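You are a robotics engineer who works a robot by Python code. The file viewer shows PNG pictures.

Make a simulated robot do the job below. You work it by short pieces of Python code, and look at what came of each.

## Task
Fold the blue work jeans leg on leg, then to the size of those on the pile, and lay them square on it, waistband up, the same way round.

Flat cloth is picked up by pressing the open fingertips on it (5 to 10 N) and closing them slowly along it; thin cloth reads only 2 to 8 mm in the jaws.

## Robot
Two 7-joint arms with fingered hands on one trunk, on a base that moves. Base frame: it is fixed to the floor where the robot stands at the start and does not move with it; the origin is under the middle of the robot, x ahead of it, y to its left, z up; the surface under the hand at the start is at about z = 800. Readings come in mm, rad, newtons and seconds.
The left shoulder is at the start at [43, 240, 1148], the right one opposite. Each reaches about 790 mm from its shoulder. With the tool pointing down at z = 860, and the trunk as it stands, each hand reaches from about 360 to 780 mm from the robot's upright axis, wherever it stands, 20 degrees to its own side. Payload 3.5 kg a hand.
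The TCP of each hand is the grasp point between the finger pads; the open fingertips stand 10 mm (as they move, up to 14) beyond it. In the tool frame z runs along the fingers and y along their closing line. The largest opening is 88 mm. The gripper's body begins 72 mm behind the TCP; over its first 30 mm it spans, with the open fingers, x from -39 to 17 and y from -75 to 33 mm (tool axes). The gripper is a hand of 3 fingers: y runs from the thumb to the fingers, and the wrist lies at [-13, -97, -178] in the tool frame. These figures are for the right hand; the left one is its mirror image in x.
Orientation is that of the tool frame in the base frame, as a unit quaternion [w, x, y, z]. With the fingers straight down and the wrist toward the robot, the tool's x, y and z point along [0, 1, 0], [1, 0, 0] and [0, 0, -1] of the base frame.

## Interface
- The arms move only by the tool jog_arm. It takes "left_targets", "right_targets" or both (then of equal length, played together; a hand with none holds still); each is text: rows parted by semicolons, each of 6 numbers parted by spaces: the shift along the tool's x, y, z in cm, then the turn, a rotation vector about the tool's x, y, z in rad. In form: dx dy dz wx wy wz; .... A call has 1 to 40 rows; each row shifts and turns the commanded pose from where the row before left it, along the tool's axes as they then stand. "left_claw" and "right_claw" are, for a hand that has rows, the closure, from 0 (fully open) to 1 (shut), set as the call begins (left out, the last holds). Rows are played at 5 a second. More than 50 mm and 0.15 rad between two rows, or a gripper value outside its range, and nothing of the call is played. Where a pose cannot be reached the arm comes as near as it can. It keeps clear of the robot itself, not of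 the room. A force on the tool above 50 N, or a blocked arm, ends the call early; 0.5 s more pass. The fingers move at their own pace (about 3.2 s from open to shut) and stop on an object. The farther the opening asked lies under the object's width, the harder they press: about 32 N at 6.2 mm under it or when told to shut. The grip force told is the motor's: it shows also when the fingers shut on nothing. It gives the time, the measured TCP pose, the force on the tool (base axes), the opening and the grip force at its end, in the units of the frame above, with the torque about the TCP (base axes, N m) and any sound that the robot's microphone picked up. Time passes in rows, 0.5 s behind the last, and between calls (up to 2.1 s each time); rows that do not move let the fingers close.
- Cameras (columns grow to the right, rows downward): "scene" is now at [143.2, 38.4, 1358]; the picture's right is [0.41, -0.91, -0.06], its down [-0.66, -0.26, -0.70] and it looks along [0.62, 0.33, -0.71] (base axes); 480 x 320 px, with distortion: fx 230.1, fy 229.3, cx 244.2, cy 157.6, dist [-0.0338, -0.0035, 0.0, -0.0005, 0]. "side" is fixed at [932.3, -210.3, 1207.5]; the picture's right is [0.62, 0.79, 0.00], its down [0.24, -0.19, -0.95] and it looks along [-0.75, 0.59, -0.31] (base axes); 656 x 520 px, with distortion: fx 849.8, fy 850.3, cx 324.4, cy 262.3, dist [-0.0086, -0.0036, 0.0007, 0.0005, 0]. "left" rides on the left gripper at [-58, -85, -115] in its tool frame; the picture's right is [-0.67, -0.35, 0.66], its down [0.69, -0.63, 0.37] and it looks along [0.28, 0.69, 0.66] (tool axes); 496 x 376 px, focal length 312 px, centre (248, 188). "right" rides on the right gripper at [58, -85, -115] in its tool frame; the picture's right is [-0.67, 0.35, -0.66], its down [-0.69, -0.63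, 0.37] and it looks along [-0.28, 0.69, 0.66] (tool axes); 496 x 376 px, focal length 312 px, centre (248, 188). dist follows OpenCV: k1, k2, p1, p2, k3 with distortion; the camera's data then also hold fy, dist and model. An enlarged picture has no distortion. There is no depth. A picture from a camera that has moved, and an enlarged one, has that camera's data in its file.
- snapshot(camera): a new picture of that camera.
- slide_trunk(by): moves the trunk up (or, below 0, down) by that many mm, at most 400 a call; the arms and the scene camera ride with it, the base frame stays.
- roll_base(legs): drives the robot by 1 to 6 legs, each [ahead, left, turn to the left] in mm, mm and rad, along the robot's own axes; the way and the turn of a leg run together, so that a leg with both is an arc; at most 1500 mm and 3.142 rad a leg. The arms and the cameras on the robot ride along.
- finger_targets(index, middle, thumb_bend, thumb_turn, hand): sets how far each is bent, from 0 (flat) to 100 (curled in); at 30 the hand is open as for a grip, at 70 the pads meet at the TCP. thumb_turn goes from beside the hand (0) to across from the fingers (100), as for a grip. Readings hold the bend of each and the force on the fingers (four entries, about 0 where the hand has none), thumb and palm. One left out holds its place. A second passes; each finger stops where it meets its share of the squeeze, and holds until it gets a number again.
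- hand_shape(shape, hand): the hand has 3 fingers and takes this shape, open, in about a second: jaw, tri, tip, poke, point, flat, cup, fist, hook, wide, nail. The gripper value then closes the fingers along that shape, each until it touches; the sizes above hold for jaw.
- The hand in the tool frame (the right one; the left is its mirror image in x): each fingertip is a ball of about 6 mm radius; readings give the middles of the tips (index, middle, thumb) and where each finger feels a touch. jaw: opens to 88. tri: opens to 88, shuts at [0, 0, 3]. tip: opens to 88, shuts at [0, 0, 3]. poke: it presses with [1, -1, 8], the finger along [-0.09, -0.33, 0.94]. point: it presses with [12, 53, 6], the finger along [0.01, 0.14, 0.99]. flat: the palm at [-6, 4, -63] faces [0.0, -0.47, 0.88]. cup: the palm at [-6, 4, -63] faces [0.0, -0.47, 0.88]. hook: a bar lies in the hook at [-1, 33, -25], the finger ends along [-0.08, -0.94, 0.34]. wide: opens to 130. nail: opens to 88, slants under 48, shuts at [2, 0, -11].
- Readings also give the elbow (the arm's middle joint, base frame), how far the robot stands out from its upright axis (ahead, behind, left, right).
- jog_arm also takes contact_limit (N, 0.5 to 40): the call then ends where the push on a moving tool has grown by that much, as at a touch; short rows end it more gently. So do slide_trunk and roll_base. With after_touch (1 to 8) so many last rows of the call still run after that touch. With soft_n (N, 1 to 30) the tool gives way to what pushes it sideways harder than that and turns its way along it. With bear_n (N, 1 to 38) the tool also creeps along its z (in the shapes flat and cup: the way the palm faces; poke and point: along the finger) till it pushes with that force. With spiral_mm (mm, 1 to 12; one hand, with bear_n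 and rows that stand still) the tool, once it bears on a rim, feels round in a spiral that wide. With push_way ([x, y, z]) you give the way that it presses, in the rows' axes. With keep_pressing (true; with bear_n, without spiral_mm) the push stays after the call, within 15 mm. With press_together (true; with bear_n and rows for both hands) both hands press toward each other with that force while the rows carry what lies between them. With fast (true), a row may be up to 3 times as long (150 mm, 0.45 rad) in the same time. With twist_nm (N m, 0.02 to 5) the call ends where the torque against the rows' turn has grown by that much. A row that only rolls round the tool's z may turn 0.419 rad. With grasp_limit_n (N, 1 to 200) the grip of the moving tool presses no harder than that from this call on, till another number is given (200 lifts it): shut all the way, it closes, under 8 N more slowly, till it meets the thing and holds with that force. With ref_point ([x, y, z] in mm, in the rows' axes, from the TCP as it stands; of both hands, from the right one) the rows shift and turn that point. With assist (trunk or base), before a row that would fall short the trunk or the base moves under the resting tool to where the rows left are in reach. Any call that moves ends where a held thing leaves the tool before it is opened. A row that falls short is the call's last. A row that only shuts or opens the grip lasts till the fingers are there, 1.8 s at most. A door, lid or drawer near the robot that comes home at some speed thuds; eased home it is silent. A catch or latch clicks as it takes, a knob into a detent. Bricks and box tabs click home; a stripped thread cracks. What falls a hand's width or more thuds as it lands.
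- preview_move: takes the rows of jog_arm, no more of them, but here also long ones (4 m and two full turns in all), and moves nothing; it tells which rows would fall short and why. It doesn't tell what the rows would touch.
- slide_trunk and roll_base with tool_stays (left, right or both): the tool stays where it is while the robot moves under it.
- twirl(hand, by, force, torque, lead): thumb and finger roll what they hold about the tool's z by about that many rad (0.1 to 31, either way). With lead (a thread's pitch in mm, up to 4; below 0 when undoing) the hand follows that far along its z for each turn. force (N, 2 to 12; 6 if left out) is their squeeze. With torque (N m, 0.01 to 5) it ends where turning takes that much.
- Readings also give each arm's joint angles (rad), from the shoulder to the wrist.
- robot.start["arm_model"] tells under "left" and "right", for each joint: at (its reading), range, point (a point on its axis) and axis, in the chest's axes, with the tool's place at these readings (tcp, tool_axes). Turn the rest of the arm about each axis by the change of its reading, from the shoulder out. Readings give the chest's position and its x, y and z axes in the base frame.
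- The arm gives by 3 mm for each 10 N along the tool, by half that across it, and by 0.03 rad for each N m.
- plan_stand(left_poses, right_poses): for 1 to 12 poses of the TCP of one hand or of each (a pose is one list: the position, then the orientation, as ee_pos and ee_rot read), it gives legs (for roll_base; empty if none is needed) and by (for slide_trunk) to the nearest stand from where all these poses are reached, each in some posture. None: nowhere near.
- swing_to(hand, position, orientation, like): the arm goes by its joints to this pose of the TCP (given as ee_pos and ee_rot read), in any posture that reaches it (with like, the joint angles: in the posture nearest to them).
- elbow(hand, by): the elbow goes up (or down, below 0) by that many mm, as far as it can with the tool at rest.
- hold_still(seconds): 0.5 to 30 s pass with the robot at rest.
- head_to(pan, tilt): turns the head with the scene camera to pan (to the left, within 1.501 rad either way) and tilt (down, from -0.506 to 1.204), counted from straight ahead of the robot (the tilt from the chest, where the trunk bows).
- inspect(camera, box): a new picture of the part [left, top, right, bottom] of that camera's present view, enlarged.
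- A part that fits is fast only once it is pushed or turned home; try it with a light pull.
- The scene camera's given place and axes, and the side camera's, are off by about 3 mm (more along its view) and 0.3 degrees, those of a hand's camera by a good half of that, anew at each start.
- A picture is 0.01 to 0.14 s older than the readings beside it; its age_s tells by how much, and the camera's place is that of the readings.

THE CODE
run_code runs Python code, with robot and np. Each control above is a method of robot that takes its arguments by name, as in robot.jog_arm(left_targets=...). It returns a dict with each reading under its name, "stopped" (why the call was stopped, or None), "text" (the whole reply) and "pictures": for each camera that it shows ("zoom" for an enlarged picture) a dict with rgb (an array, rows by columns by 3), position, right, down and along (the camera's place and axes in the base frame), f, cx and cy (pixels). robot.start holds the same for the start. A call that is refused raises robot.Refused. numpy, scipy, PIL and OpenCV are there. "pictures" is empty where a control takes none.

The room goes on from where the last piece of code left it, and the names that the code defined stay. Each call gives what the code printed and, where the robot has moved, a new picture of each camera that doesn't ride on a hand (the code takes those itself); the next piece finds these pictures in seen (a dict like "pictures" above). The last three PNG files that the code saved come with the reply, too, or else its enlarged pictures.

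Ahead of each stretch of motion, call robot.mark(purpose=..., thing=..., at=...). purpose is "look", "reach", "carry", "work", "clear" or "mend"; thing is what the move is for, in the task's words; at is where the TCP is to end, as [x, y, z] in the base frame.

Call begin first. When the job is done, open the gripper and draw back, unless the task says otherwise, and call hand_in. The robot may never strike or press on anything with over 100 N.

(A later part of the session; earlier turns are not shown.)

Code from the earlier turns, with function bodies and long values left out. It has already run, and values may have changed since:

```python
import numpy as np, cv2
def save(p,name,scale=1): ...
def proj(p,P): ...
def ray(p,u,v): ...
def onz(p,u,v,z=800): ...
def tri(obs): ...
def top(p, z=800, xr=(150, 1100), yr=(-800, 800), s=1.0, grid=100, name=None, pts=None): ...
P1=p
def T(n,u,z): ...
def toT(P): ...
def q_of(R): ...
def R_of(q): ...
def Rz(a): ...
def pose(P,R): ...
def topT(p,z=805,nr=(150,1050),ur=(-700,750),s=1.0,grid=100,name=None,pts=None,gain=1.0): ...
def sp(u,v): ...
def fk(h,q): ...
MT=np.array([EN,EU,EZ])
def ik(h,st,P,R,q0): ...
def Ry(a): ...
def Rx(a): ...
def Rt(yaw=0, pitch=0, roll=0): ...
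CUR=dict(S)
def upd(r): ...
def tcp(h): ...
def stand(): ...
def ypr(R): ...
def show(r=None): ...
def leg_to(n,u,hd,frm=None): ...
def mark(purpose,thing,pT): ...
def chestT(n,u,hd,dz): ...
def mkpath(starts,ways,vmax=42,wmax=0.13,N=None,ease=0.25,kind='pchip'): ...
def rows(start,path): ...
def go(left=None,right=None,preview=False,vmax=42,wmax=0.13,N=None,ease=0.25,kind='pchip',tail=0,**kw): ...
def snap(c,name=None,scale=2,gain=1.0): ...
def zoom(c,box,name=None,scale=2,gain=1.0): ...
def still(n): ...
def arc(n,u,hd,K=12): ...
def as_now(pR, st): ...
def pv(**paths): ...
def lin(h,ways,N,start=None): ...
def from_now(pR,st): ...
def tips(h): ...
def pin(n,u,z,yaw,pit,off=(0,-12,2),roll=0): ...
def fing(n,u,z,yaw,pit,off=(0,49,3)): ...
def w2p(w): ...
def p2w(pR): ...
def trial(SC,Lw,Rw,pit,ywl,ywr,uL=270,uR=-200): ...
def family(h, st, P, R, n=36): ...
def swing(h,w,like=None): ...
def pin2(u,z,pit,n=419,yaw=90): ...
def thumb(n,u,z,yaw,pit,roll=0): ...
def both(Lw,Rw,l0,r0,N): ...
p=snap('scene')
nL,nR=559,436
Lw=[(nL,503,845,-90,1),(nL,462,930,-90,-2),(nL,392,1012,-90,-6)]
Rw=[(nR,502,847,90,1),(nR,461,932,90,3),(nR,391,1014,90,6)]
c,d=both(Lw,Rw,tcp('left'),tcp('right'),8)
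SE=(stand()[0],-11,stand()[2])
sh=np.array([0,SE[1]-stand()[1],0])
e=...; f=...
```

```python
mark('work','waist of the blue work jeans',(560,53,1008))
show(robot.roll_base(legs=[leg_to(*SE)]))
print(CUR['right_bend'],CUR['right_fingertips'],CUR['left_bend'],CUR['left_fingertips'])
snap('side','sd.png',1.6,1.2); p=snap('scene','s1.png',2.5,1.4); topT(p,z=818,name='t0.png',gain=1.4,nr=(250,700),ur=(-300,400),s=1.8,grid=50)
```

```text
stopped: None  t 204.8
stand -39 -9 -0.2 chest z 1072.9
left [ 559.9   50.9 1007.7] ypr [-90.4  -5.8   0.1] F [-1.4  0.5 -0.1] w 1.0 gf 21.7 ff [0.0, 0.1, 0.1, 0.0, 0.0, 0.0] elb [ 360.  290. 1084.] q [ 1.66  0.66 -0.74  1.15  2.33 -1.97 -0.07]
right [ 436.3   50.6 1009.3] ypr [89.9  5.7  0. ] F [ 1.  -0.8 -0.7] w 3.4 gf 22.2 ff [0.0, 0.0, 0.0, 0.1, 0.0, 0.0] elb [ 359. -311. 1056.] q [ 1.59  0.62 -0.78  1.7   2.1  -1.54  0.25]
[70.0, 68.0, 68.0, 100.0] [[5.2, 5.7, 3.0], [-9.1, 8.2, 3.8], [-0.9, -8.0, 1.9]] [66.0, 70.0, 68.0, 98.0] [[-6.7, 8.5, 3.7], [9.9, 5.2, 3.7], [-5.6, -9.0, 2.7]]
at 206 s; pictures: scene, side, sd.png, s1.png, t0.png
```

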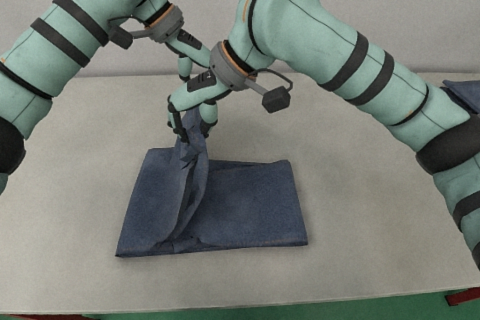

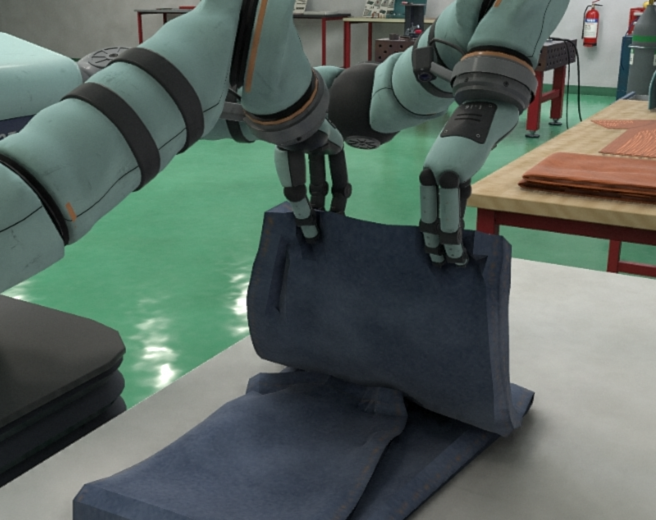

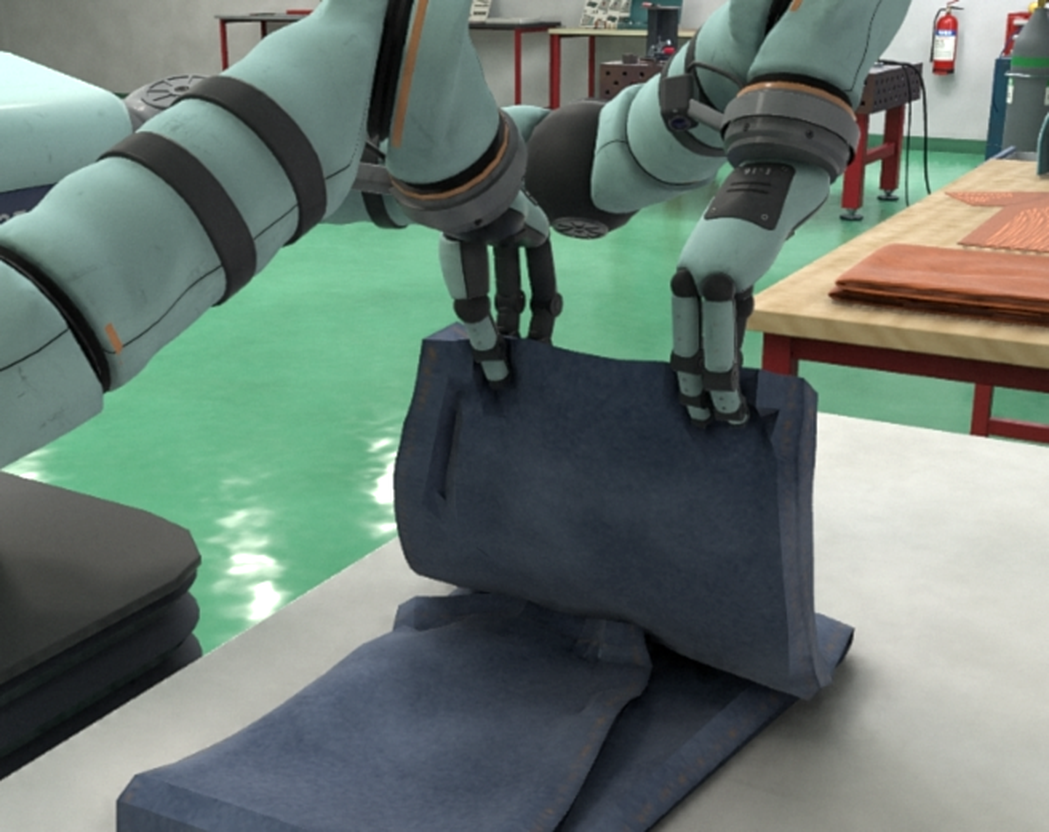

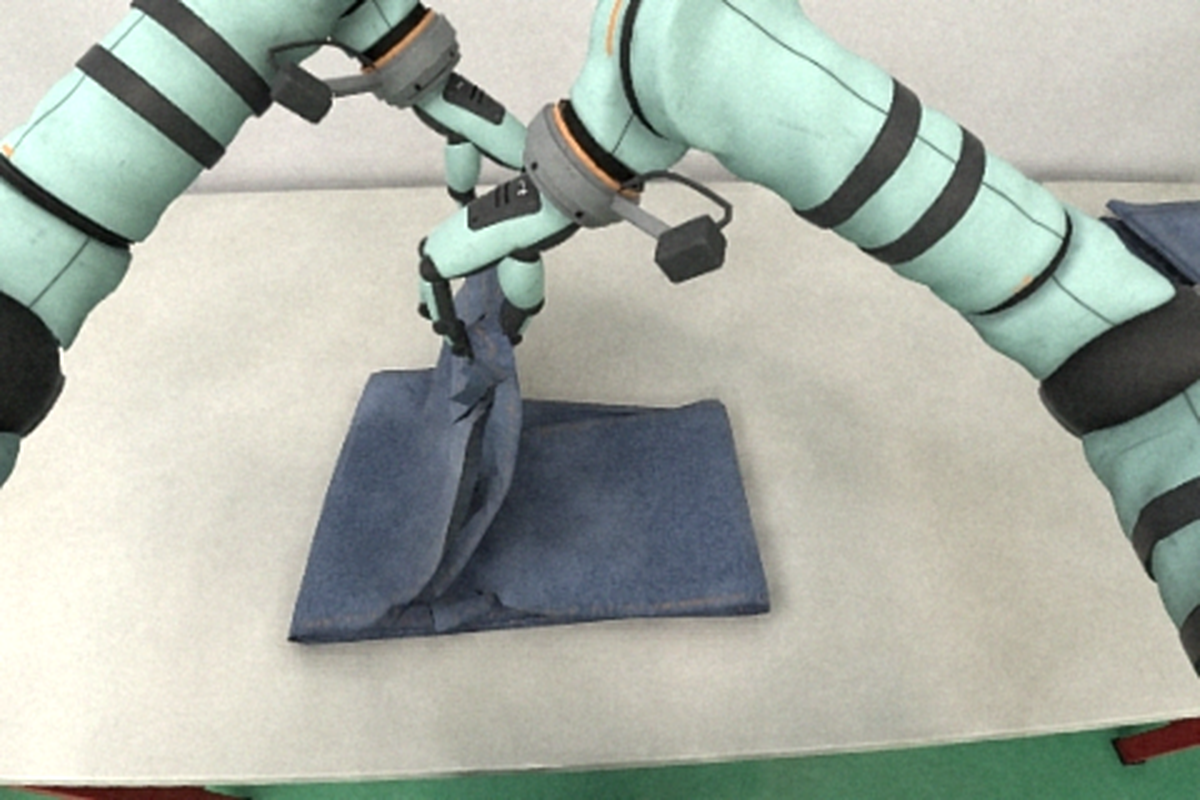

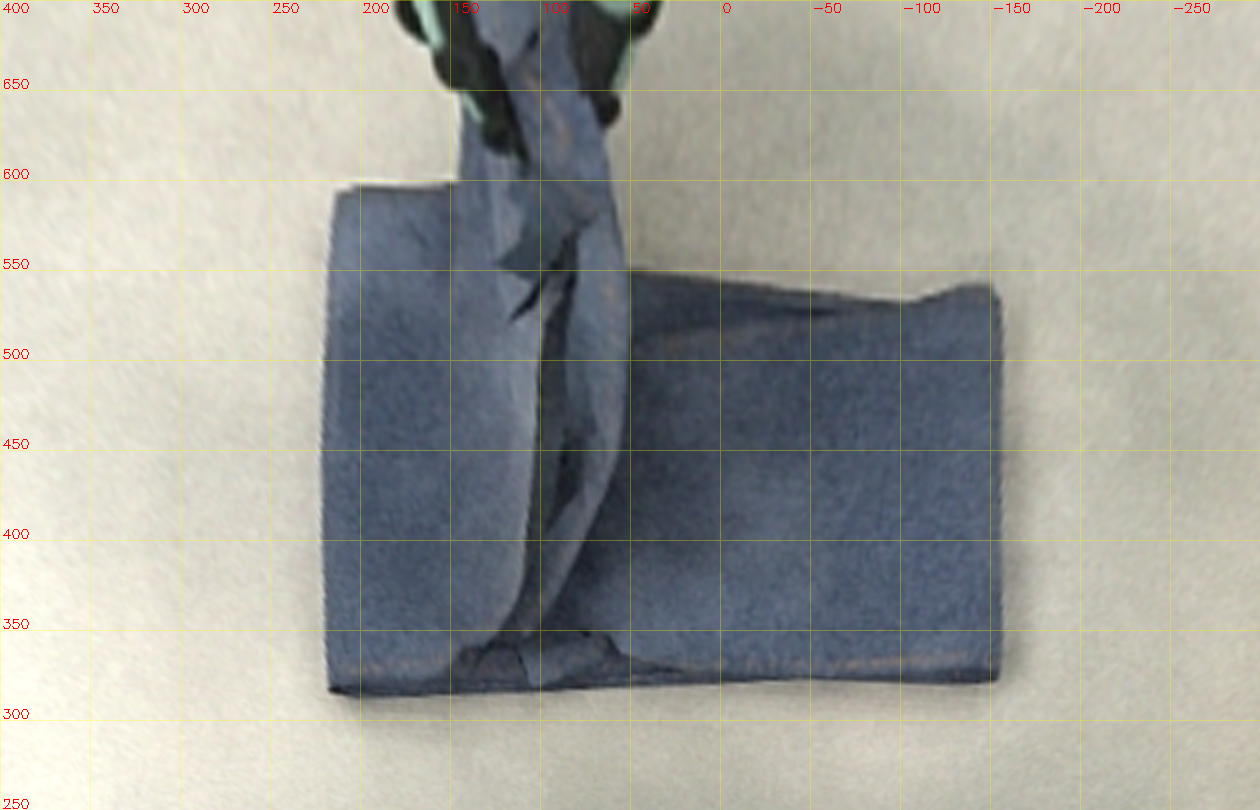

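```python
nL,nR=560,436
Lw=[(nL,0,965,-90,-10),(nL,-45,905,-90,-13),(nL,-73,848,-90,-14)]; Rw=[(nR,-1,965,90,10),(nR,-47,905,90,13),(nR,-77,848,90,14)]
r=go(left=Lw,right=Rw,preview=True,vmax=20)
if 'every row' in r['text']:
    mark('work','waist of the blue work jeans',Lw[-1][:3])
    go(left=Lw,right=Rw,vmax=20,tail=1)
    snap('side','sd.png',1.6,1.2); p=snap('scene'); zoom('scene',[100,120,340,280],'z1.png',2.6,1.5); topT(p,z=822,name='t0.png',gain=1.4,nr=(250,700),ur=(-300,400),s=1.8,grid=50)
```

```text
rows 12
every row is in reach
left fingertips at the last pose, as now bent (base frame): [[542.0, 138.0, 842.0], [556.0, 148.0, 844.0], [536.0, 154.0, 847.0]]
right fingertips at the last pose, as now bent (base frame): [[426.0, 100.0, 846.0], [438.0, 107.0, 846.0], [437.0, 90.0, 844.0]]
rows 12
stopped: None  t 208.8
   ["left joints allow a turn about the tool's z of: [0.175, -1.222]", "right joints allow a turn about the tool's z of: [2.094, -1.571]"]
stand -39 -9 -0.2 chest z 1073.6
left [560.3 -75.2 847.8] ypr [-90.  -14.2   0. ] F [-1.9  0.7  0.5] w 1.0 gf 21.9 ff [0.0, 0.0, 0.0, 0.0, 0.1, 0.0] elb [ 358.  170. 1024.] q [ 1.6   0.22 -0.89  0.82  1.9  -1.67 -0.23]
right [435.7 -79.3 848.1] ypr [90.  14.1  0.1] F [0.8 0.5 1.1] w 3.2 gf 22.0 ff [0.0, 0.0, 0.0, 0.0, 0.1, 0.0] elb [ 259. -421.  923.] q [ 0.93  0.82 -0.57  1.87  2.02 -1.38 -0.28]
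at 209 s; pictures: scene, side, sd.png, z1.png, t0.png
```

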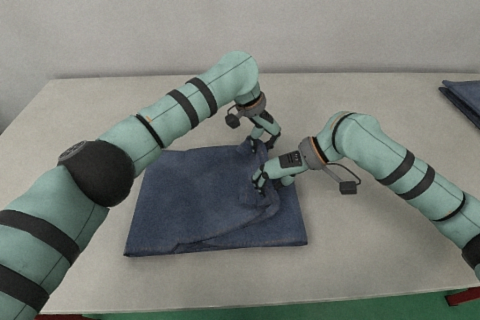

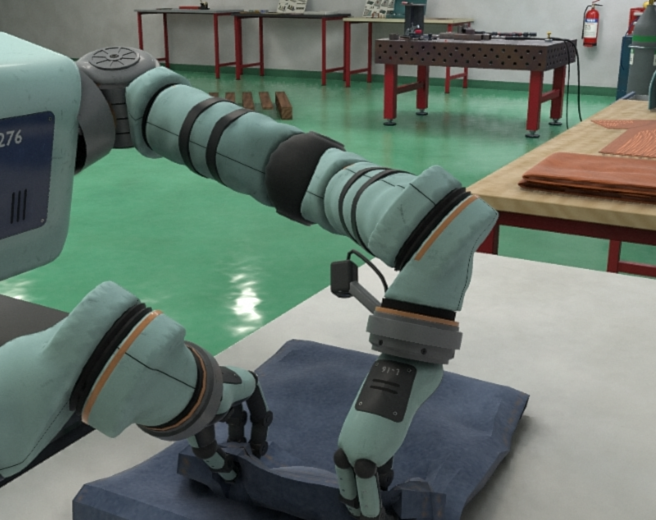

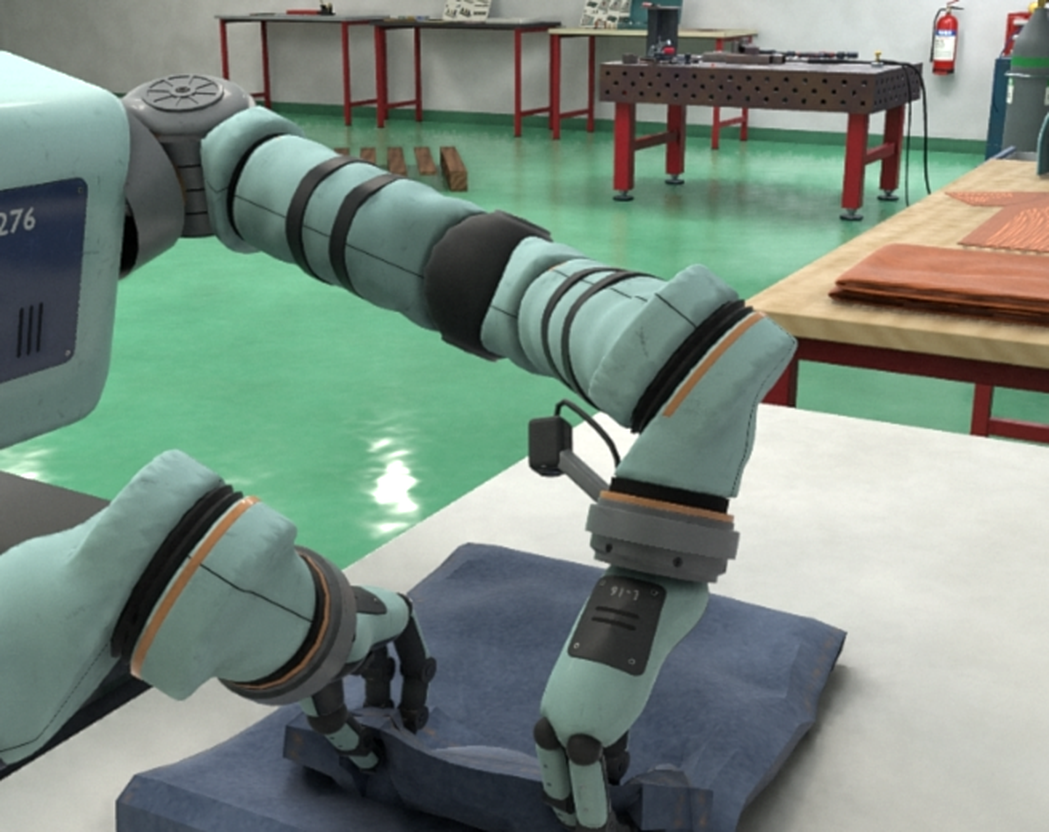

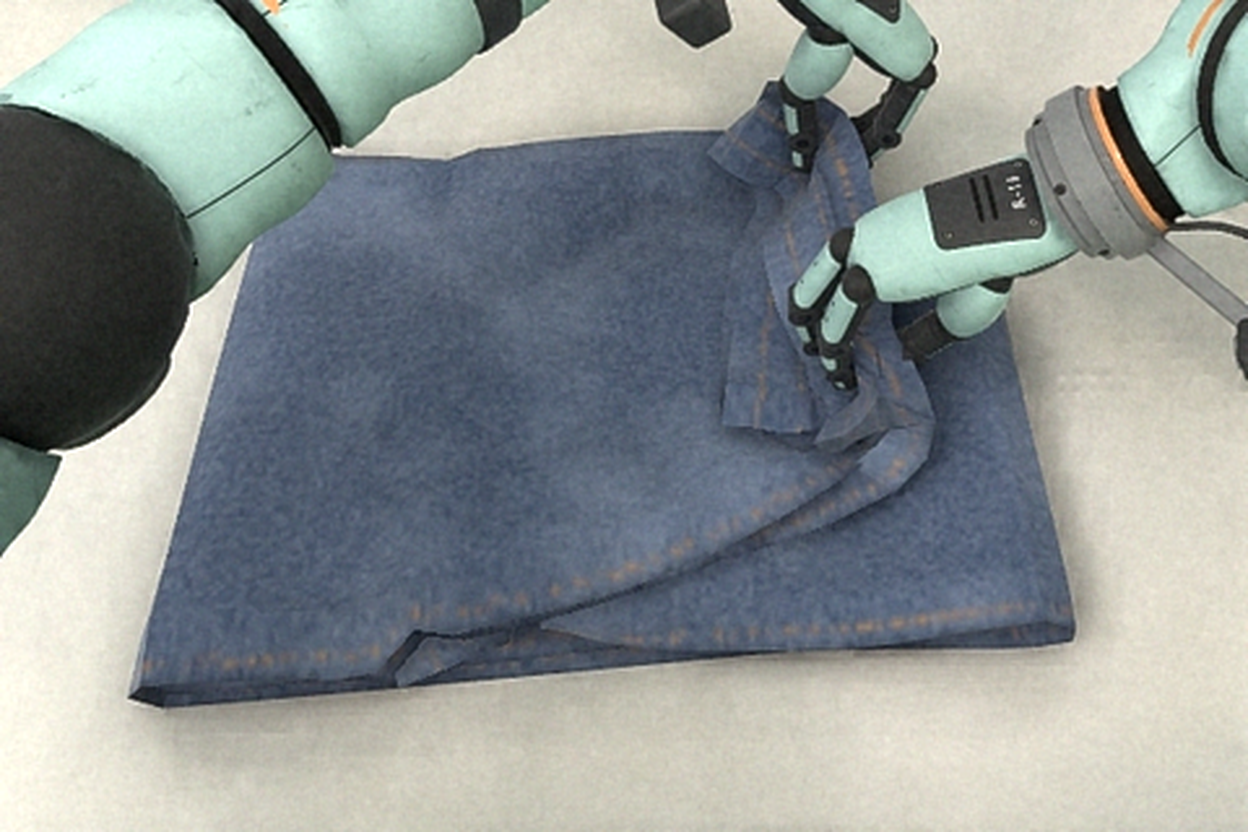

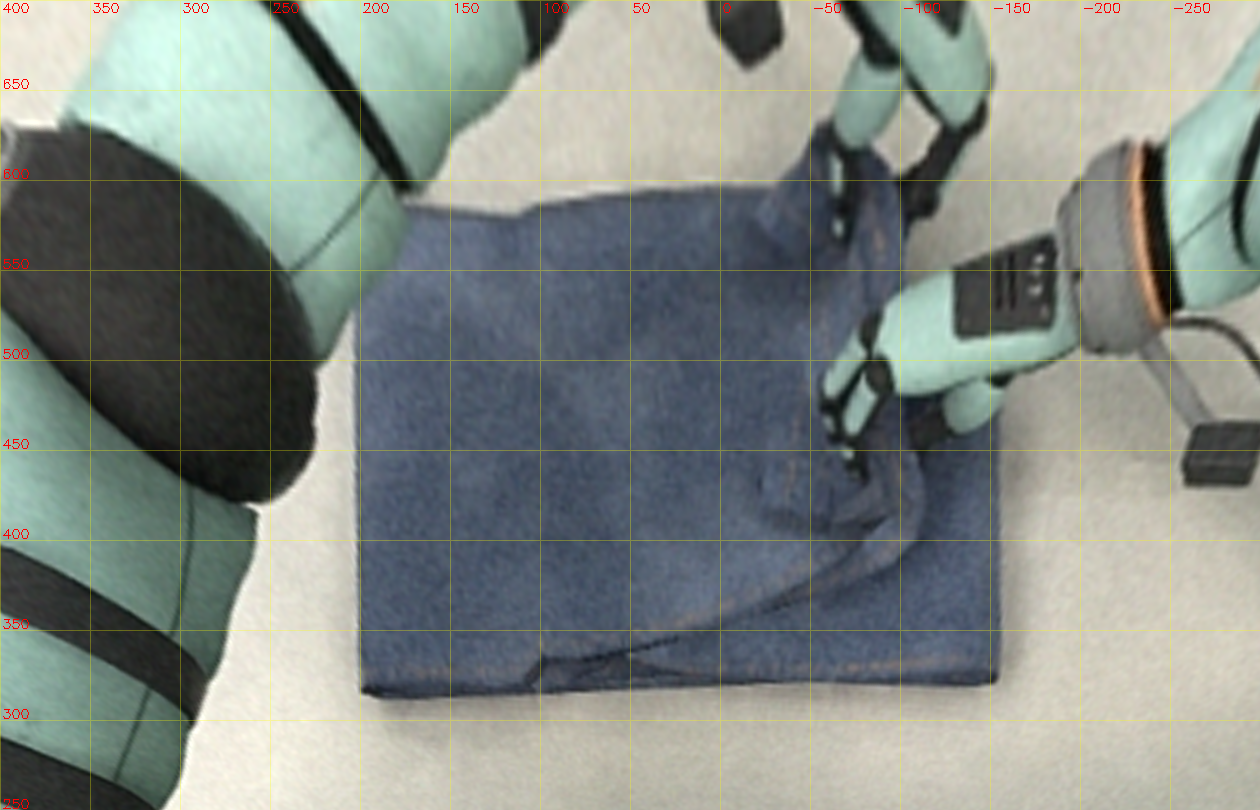

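```python
mark('clear','waistband of the blue work jeans',(560,-40,895))
go(left=[(560,-80,856,-90,-8)],right=[(436,-84,858,90,8)],N=7,ease=0,left_claw=0.0,right_claw=0.0,grasp_limit_n=200)
Lw=[(560,-75,885,-90,5),thumb(555,0,872,-90,28)]; Rw=[(436,-78,888,90,-3),fing(440,5,875,90,-22)]
go(left=Lw,right=Rw,vmax=20)
print(CUR['right_bend'],CUR['right_fingertips'],CUR['left_bend'],CUR['left_fingertips'])
snap('side','sd.png',1.6,1.2); p=snap('scene'); zoom('scene',[100,120,340,280],'z1.png',2.6,1.5); snap('right','r0.png',2,1.4)
```

```text
rows 7
stopped: None  t 210.4
   ["left joints allow a turn about the tool's z of: [0.175, -1.222]", "right joints allow a turn about the tool's z of: [2.094, -1.396]"]
stand -39 -9 -0.2 chest z 1073.6
left [560.  -80.5 855.5] ypr [-90.1  -8.2   0. ] F [-0.9  0.7  0.2] w 81.8 gf 0.0 ff [0.1, 0.0, 0.0, 0.0, 0.0, 0.0] elb [ 358.  185. 1016.] q [ 1.56  0.26 -0.84  0.89  1.91 -1.62 -0.26]
right [435.9 -83.8 858.1] ypr [90.   8.1 -0.4] F [ 1.8 -0.2 -0.7] w 87.0 gf 0.0 ff [0.0, 0.0, 0.0, 0.1, 0.0, 0.0] elb [ 273. -422.  945.] q [ 1.02  0.85 -0.63  1.89  2.01 -1.44 -0.17]
rows 6
stopped: None  t 212.3
   ["left joints allow a turn about the tool's z of: [0.873, -1.396]", "right joints allow a turn about the tool's z of: [2.269, -0.873]"]
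stand -39 -9 -0.2 chest z 1073.6
left [555.  -42.8 896.9] ypr [-89.8  28.1  -0. ] F [-0.4 -0.4 -0.4] w 81.8 gf 0.0 ff [0.0, 0.0, 0.0, 0.1, 0.1, 0.1] elb [328. 274. 937.] q [ 1.21  0.44 -0.48  1.23  2.11 -1.4  -0.56]
right [440.1 -39.  895.8] ypr [ 90.  -22.1  -0. ] F [ 0.8  0.3 -0.1] w 87.0 gf 0.0 ff [0.1, 0.1, 0.1, 0.1, 0.0, 0.1] elb [ 353. -328. 1052.] q [ 1.57  0.68 -1.04  1.72  2.11 -1.81  0.33]
[31.0, 30.0, 29.0, 97.0] [[5.8, 49.3, 2.7], [-9.9, 50.2, 3.1], [-0.3, -50.4, 1.1]] [32.0, 30.0, 34.0, 97.0] [[-5.3, 45.7, 3.1], [8.6, 50.2, 3.5], [0.2, -51.2, 0.6]]
at 215 s; pictures: scene, side, sd.png, z1.png, r0.png
```

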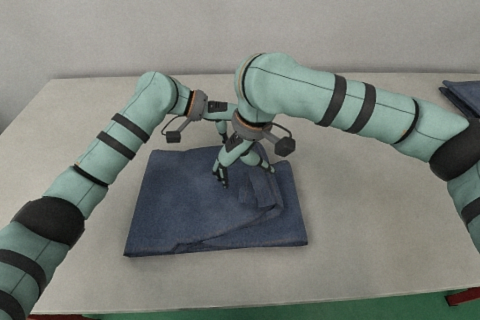

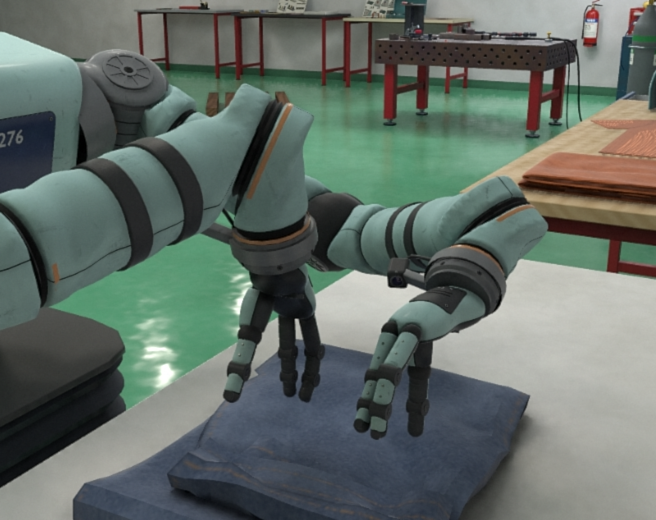

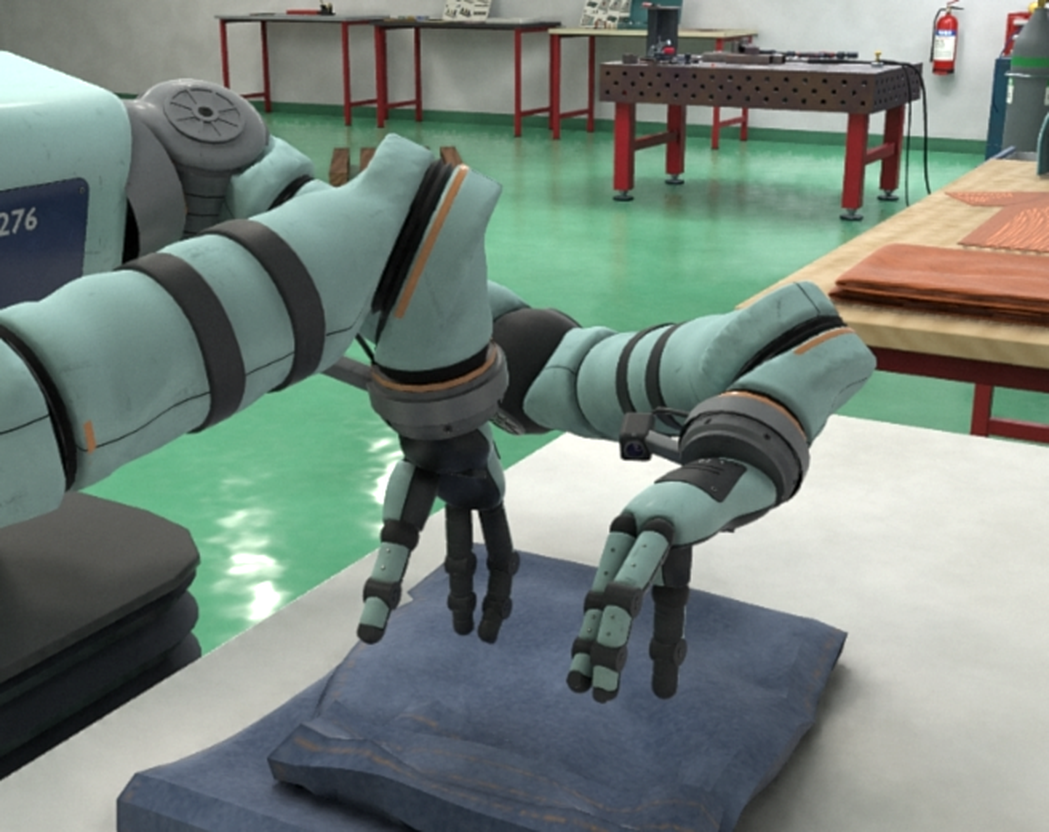

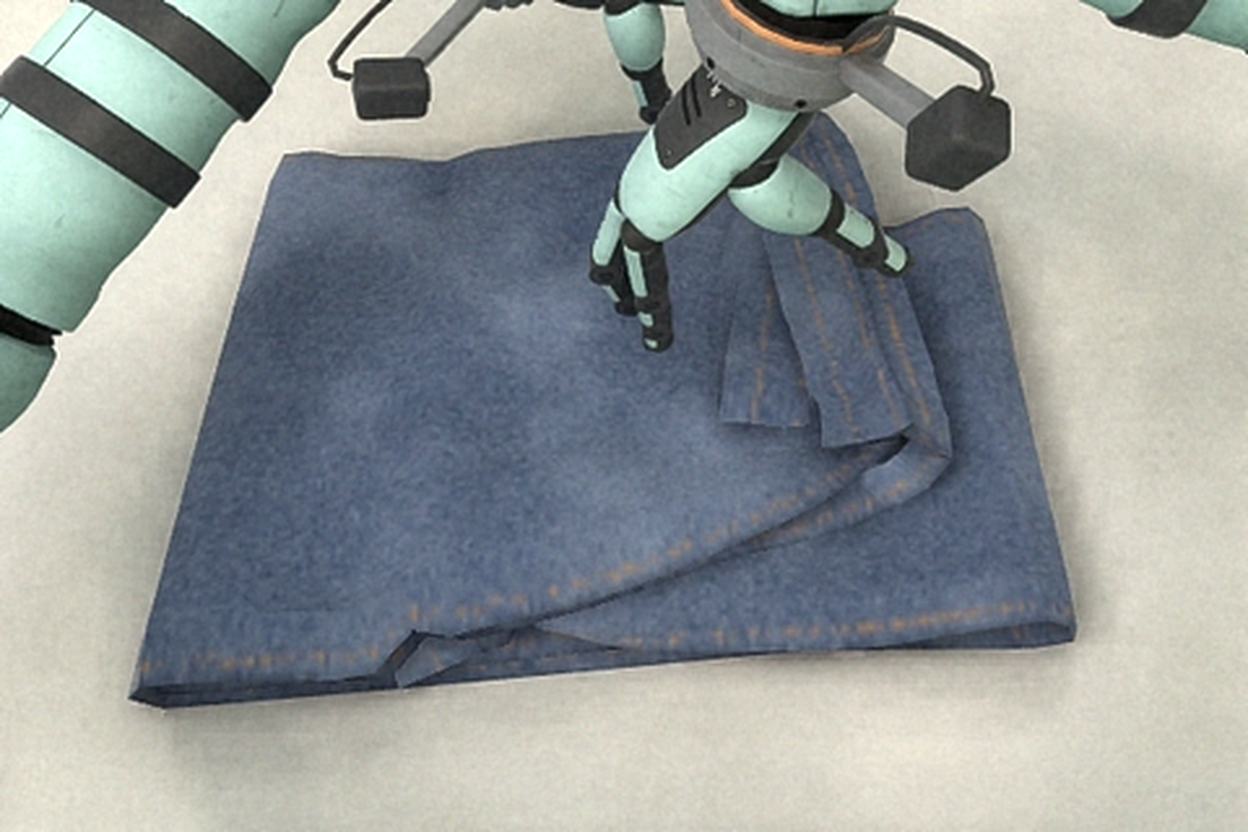

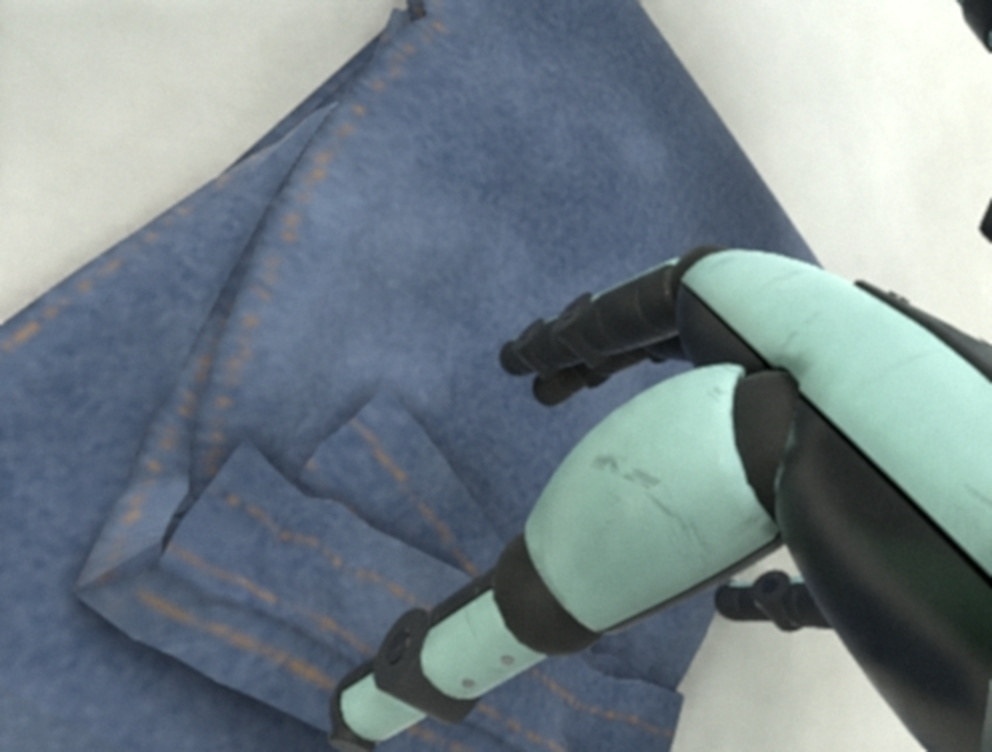

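```python
Za=zoom('scene',[100,120,340,280]); pr_=snap('right'); pl_=snap('left','l0.png',2,1.4)
def px(u,v,s): return (u+.5)/s-.5,(v+.5)/s-.5
for a,b in(((722,420),(382,395)),((821,446),(244,440)),((950,454),(76,592))):
    X,e=tri([(Za,*px(*a,2.6)),(pr_,*px(*b,2))]); print(np.round(toT(X)),e)
topT(pl_,z=830,nr=(360,640),ur=(-200,100),s=3,grid=50,name='t1.png',gain=1.4,pts=tips('left')+tips('right'))
```

```text
[420. -20. 827.] [array([-1.7, -1.4]), array([-3.5,  0.7])]
[397. -60. 841.] [array([-1.1, -0.4]), array([-2.1,  1. ])]
[ 394. -114.  835.] [array([-0.6,  0. ]), array([-1. ,  0.9])]
at 217 s; pictures: l0.png, t1.png
```

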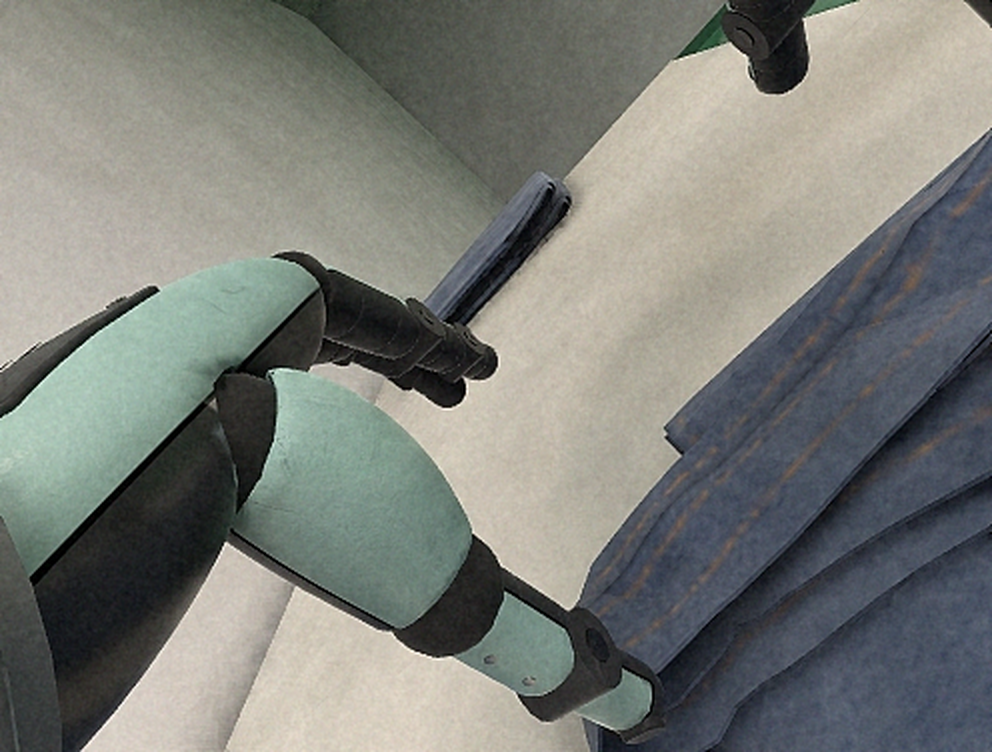

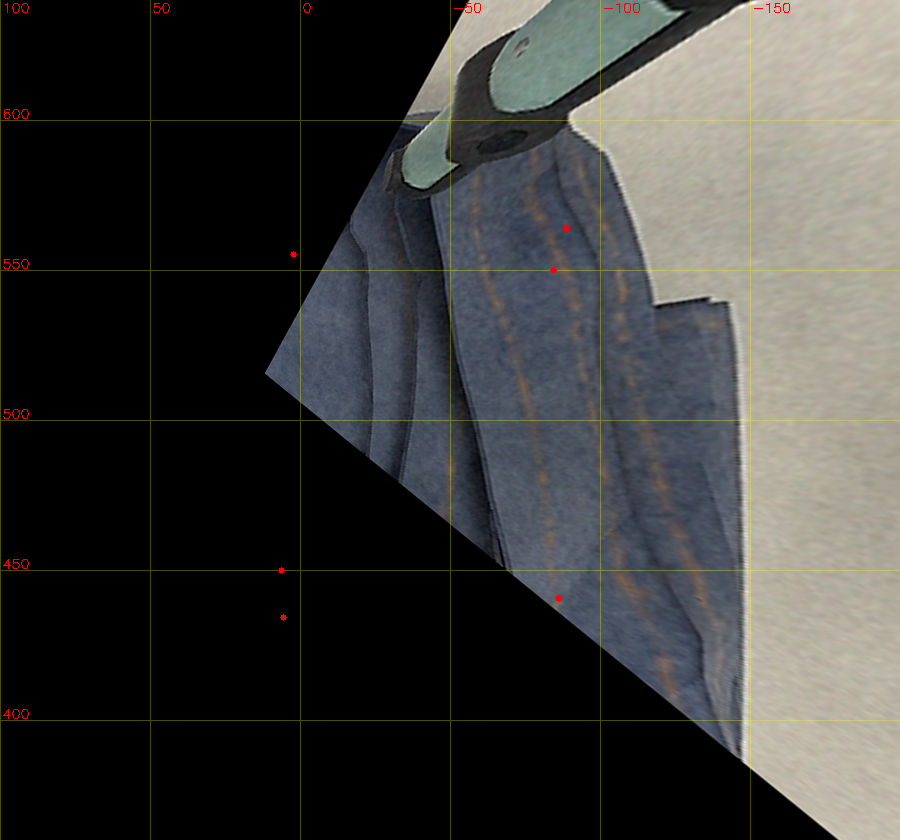

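```python
nL,nR=545,445
Lw=[thumb(nL,3,840,-90,30),thumb(nL,-8,828,-90,32),thumb(nL,-50,828,-90,32),thumb(nL,-105,834,-90,32),thumb(nL,-155,843,-90,32),thumb(nL,-190,845,-90,32),thumb(nL,-195,890,-90,28)]
Rw=[fing(nR,5,840,90,-23),fing(nR,-6,827,90,-24),fing(nR,-50,827,90,-24),fing(nR,-108,834,90,-24),fing(nR,-160,843,90,-24),fing(nR,-198,845,90,-24),fing(nR,-205,890,90,-20)]
r=go(left=Lw,right=Rw,preview=True,vmax=16)
if 'every row' in r['text']:
    mark('work','waistband of the blue work jeans',Rw[-2][:3])
    go(left=Lw,right=Rw,vmax=16,ease=0.12)
    snap('side','sd.png',1.6,1.2); p=snap('scene'); zoom('scene',[110,120,350,280],'z1.png',2.6,1.5); topT(p,z=825,name='t0.png',gain=1.4,nr=(250,700),ur=(-300,400),s=1.8,grid=50)
```

```text
rows 24
every row is in reach
left fingertips at the last pose, as now bent (base frame): [[607.0, -52.0, 935.0], [621.0, -48.0, 936.0], [578.0, 32.0, 890.0]]
right fingertips at the last pose, as now bent (base frame): [[485.0, -19.0, 890.0], [499.0, -12.0, 889.0], [526.0, -103.0, 926.0]]
rows 22
stopped: None  t 225.1
   ["left joints allow a turn about the tool's z of: [0.175, -1.396]", "right joints allow a turn about the tool's z of: [2.269, -0.698]"]
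stand -39 -9 -0.2 chest z 1072.8
left [ 544.7 -238.4  914.7] ypr [-90.   28.2  -0.1] F [0.7 0.7 0.7] w 81.8 gf 0.0 ff [0.0, 0.1, 0.0, 0.0, 0.0, 0.1] elb [ 340.  122. 1000.] q [ 1.55  0.02 -0.62  0.72  1.98 -1.13 -0.68]
right [ 444.9 -250.8  909. ] ypr [ 90.1 -20.2   0.3] F [ 0.9  0.1 -2.5] w 87.4 gf 0.0 ff [0.0, 0.1, 0.0, 0.0, 0.1, 0.1] elb [ 255. -481. 1067.] q [ 1.3   1.26 -0.83  1.87  2.33 -1.81 -0.1 ]
at 227 s; pictures: scene, side, sd.png, z1.png, t0.png
```

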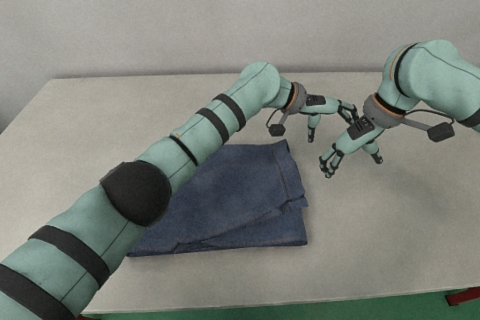

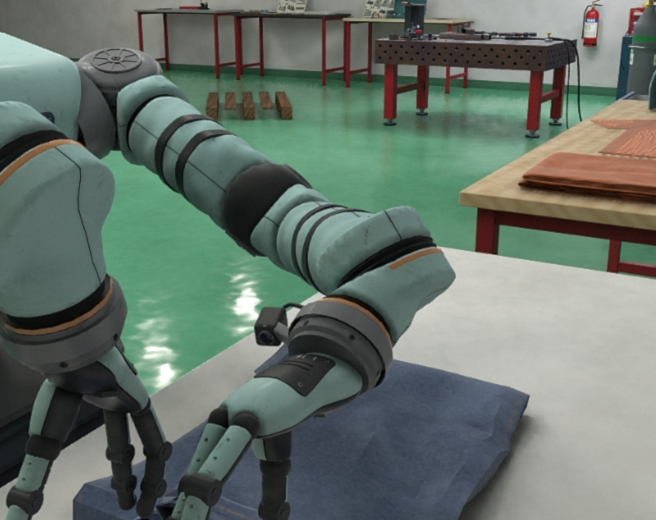

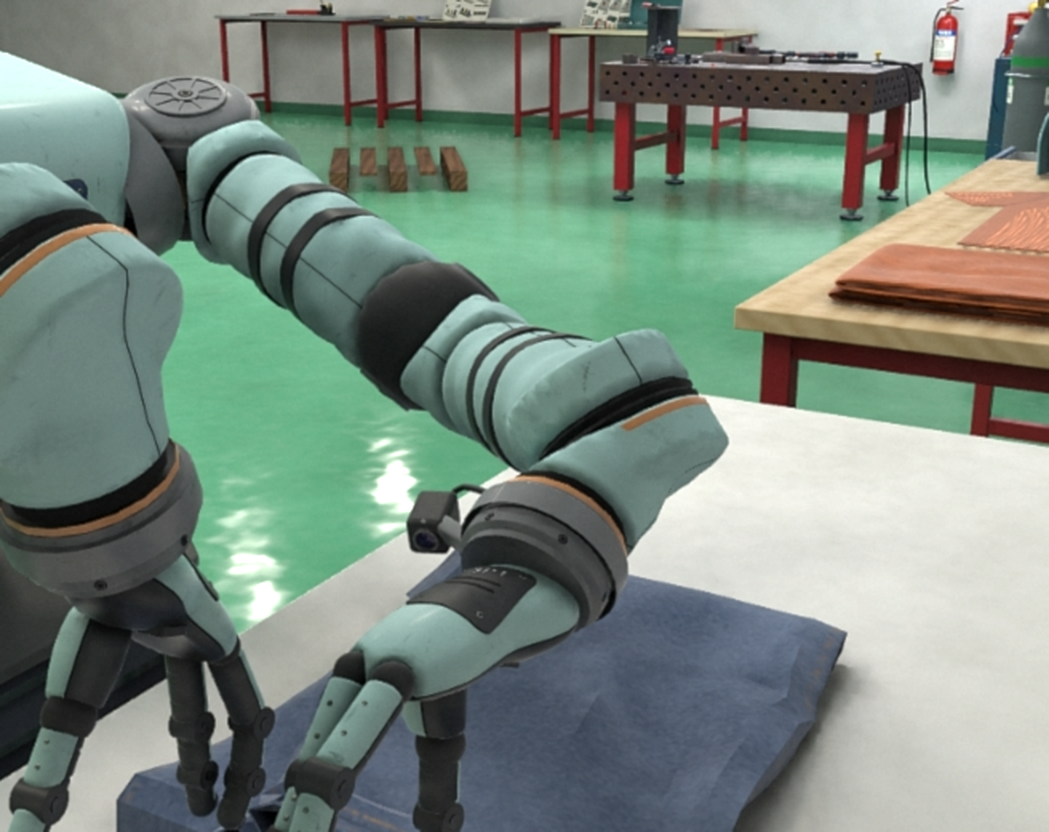

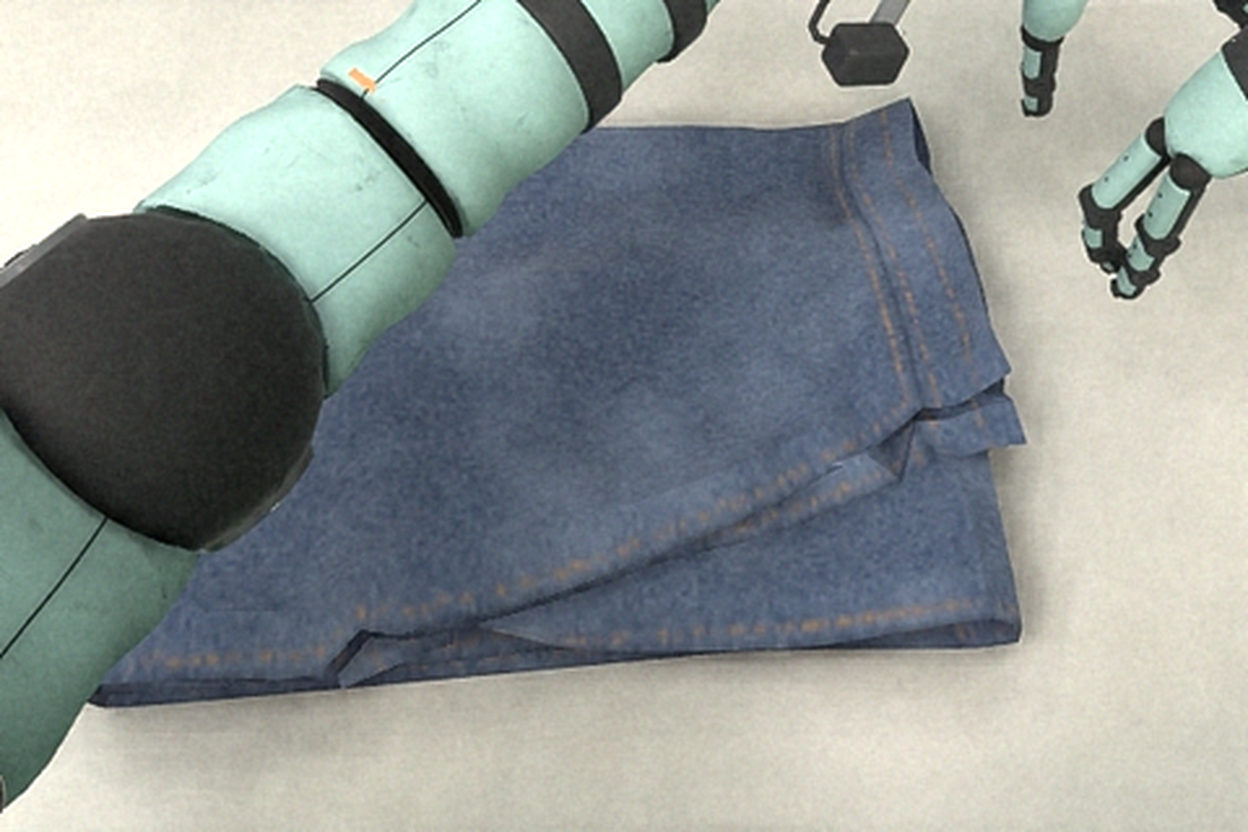

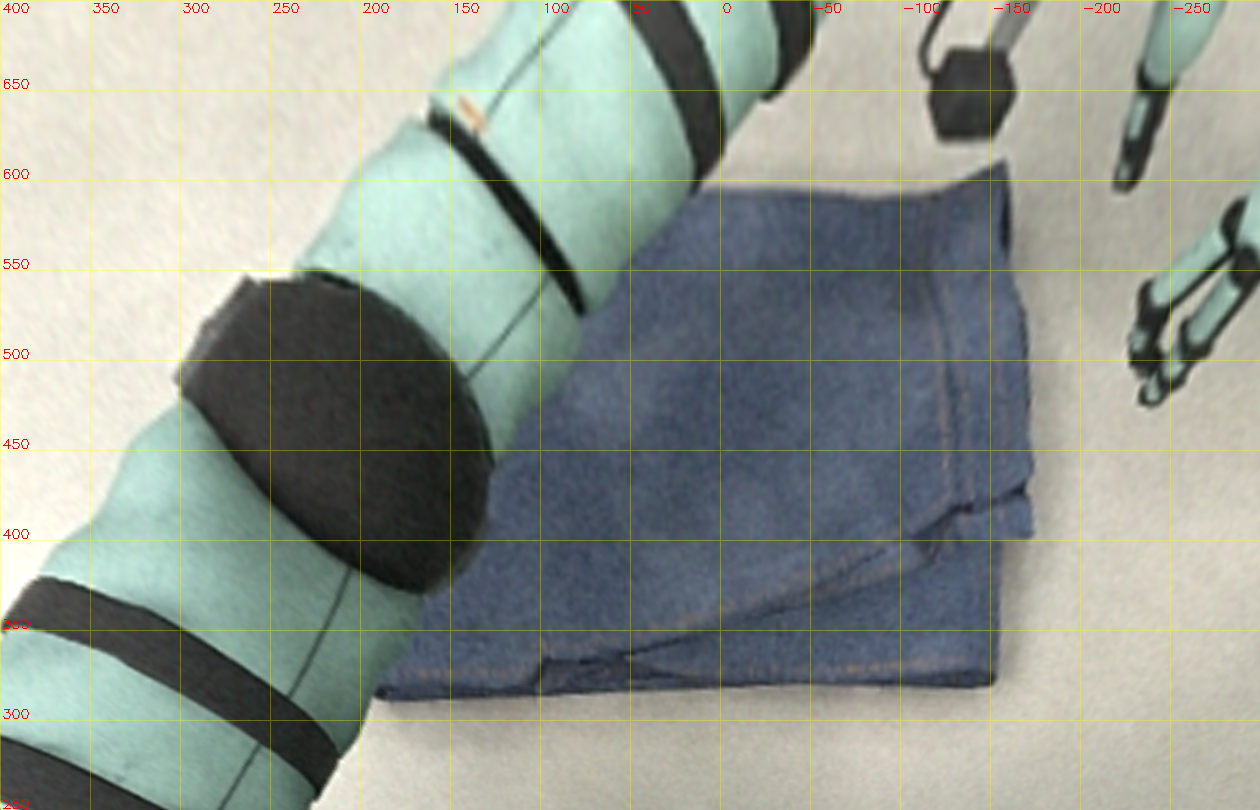

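```python
pl2=snap('left','l0.png',2,1.6)
print(np.round(toT(pl_['position'])))
for (u,v) in((680,58),(722,12)):
    d=MT@ray(pl_,*px(u,v,2)); print(np.round(d,3),[np.round(toT(onz(pl_,*px(u,v,2),z))) for z in(0,100)])
for (u,v) in((310,20),(495,195)):
    d=MT@ray(pl_,*px(u,v,2)); c=toT(pl_['position']); t=(1030-c[0])/d[0]; print(np.round(c+t*d))
for (u,v) in((905,305),(1070,190),(1070,230),(930,312)): print([np.round(toT(onz(P1,*sp(u,v),z))) for z in(0,100)])
```

```text
[498.  85. 958.]
[-0.224 -0.965 -0.135] [array([-1094., -6758.,     0.]), array([ -927., -6044.,   100.])]
[-0.293 -0.947 -0.133] [array([-1620., -6748.,     0.]), array([-1399., -6035.,   100.])]
[ 1030. -6305.  2751.]
[ 1030. -6155.   517.]
[array([ 1107., -2607.,     0.]), array([ 1035., -2422.,   100.])]
[array([ 1082., -4669.,     0.]), array([ 1011., -4333.,   100.])]
[array([  872., -4027.,     0.]), array([  817., -3738.,   100.])]
[array([ 1004., -2632.,     0.]), array([  939., -2445.,   100.])]
at 229 s; pictures: l0.png
```

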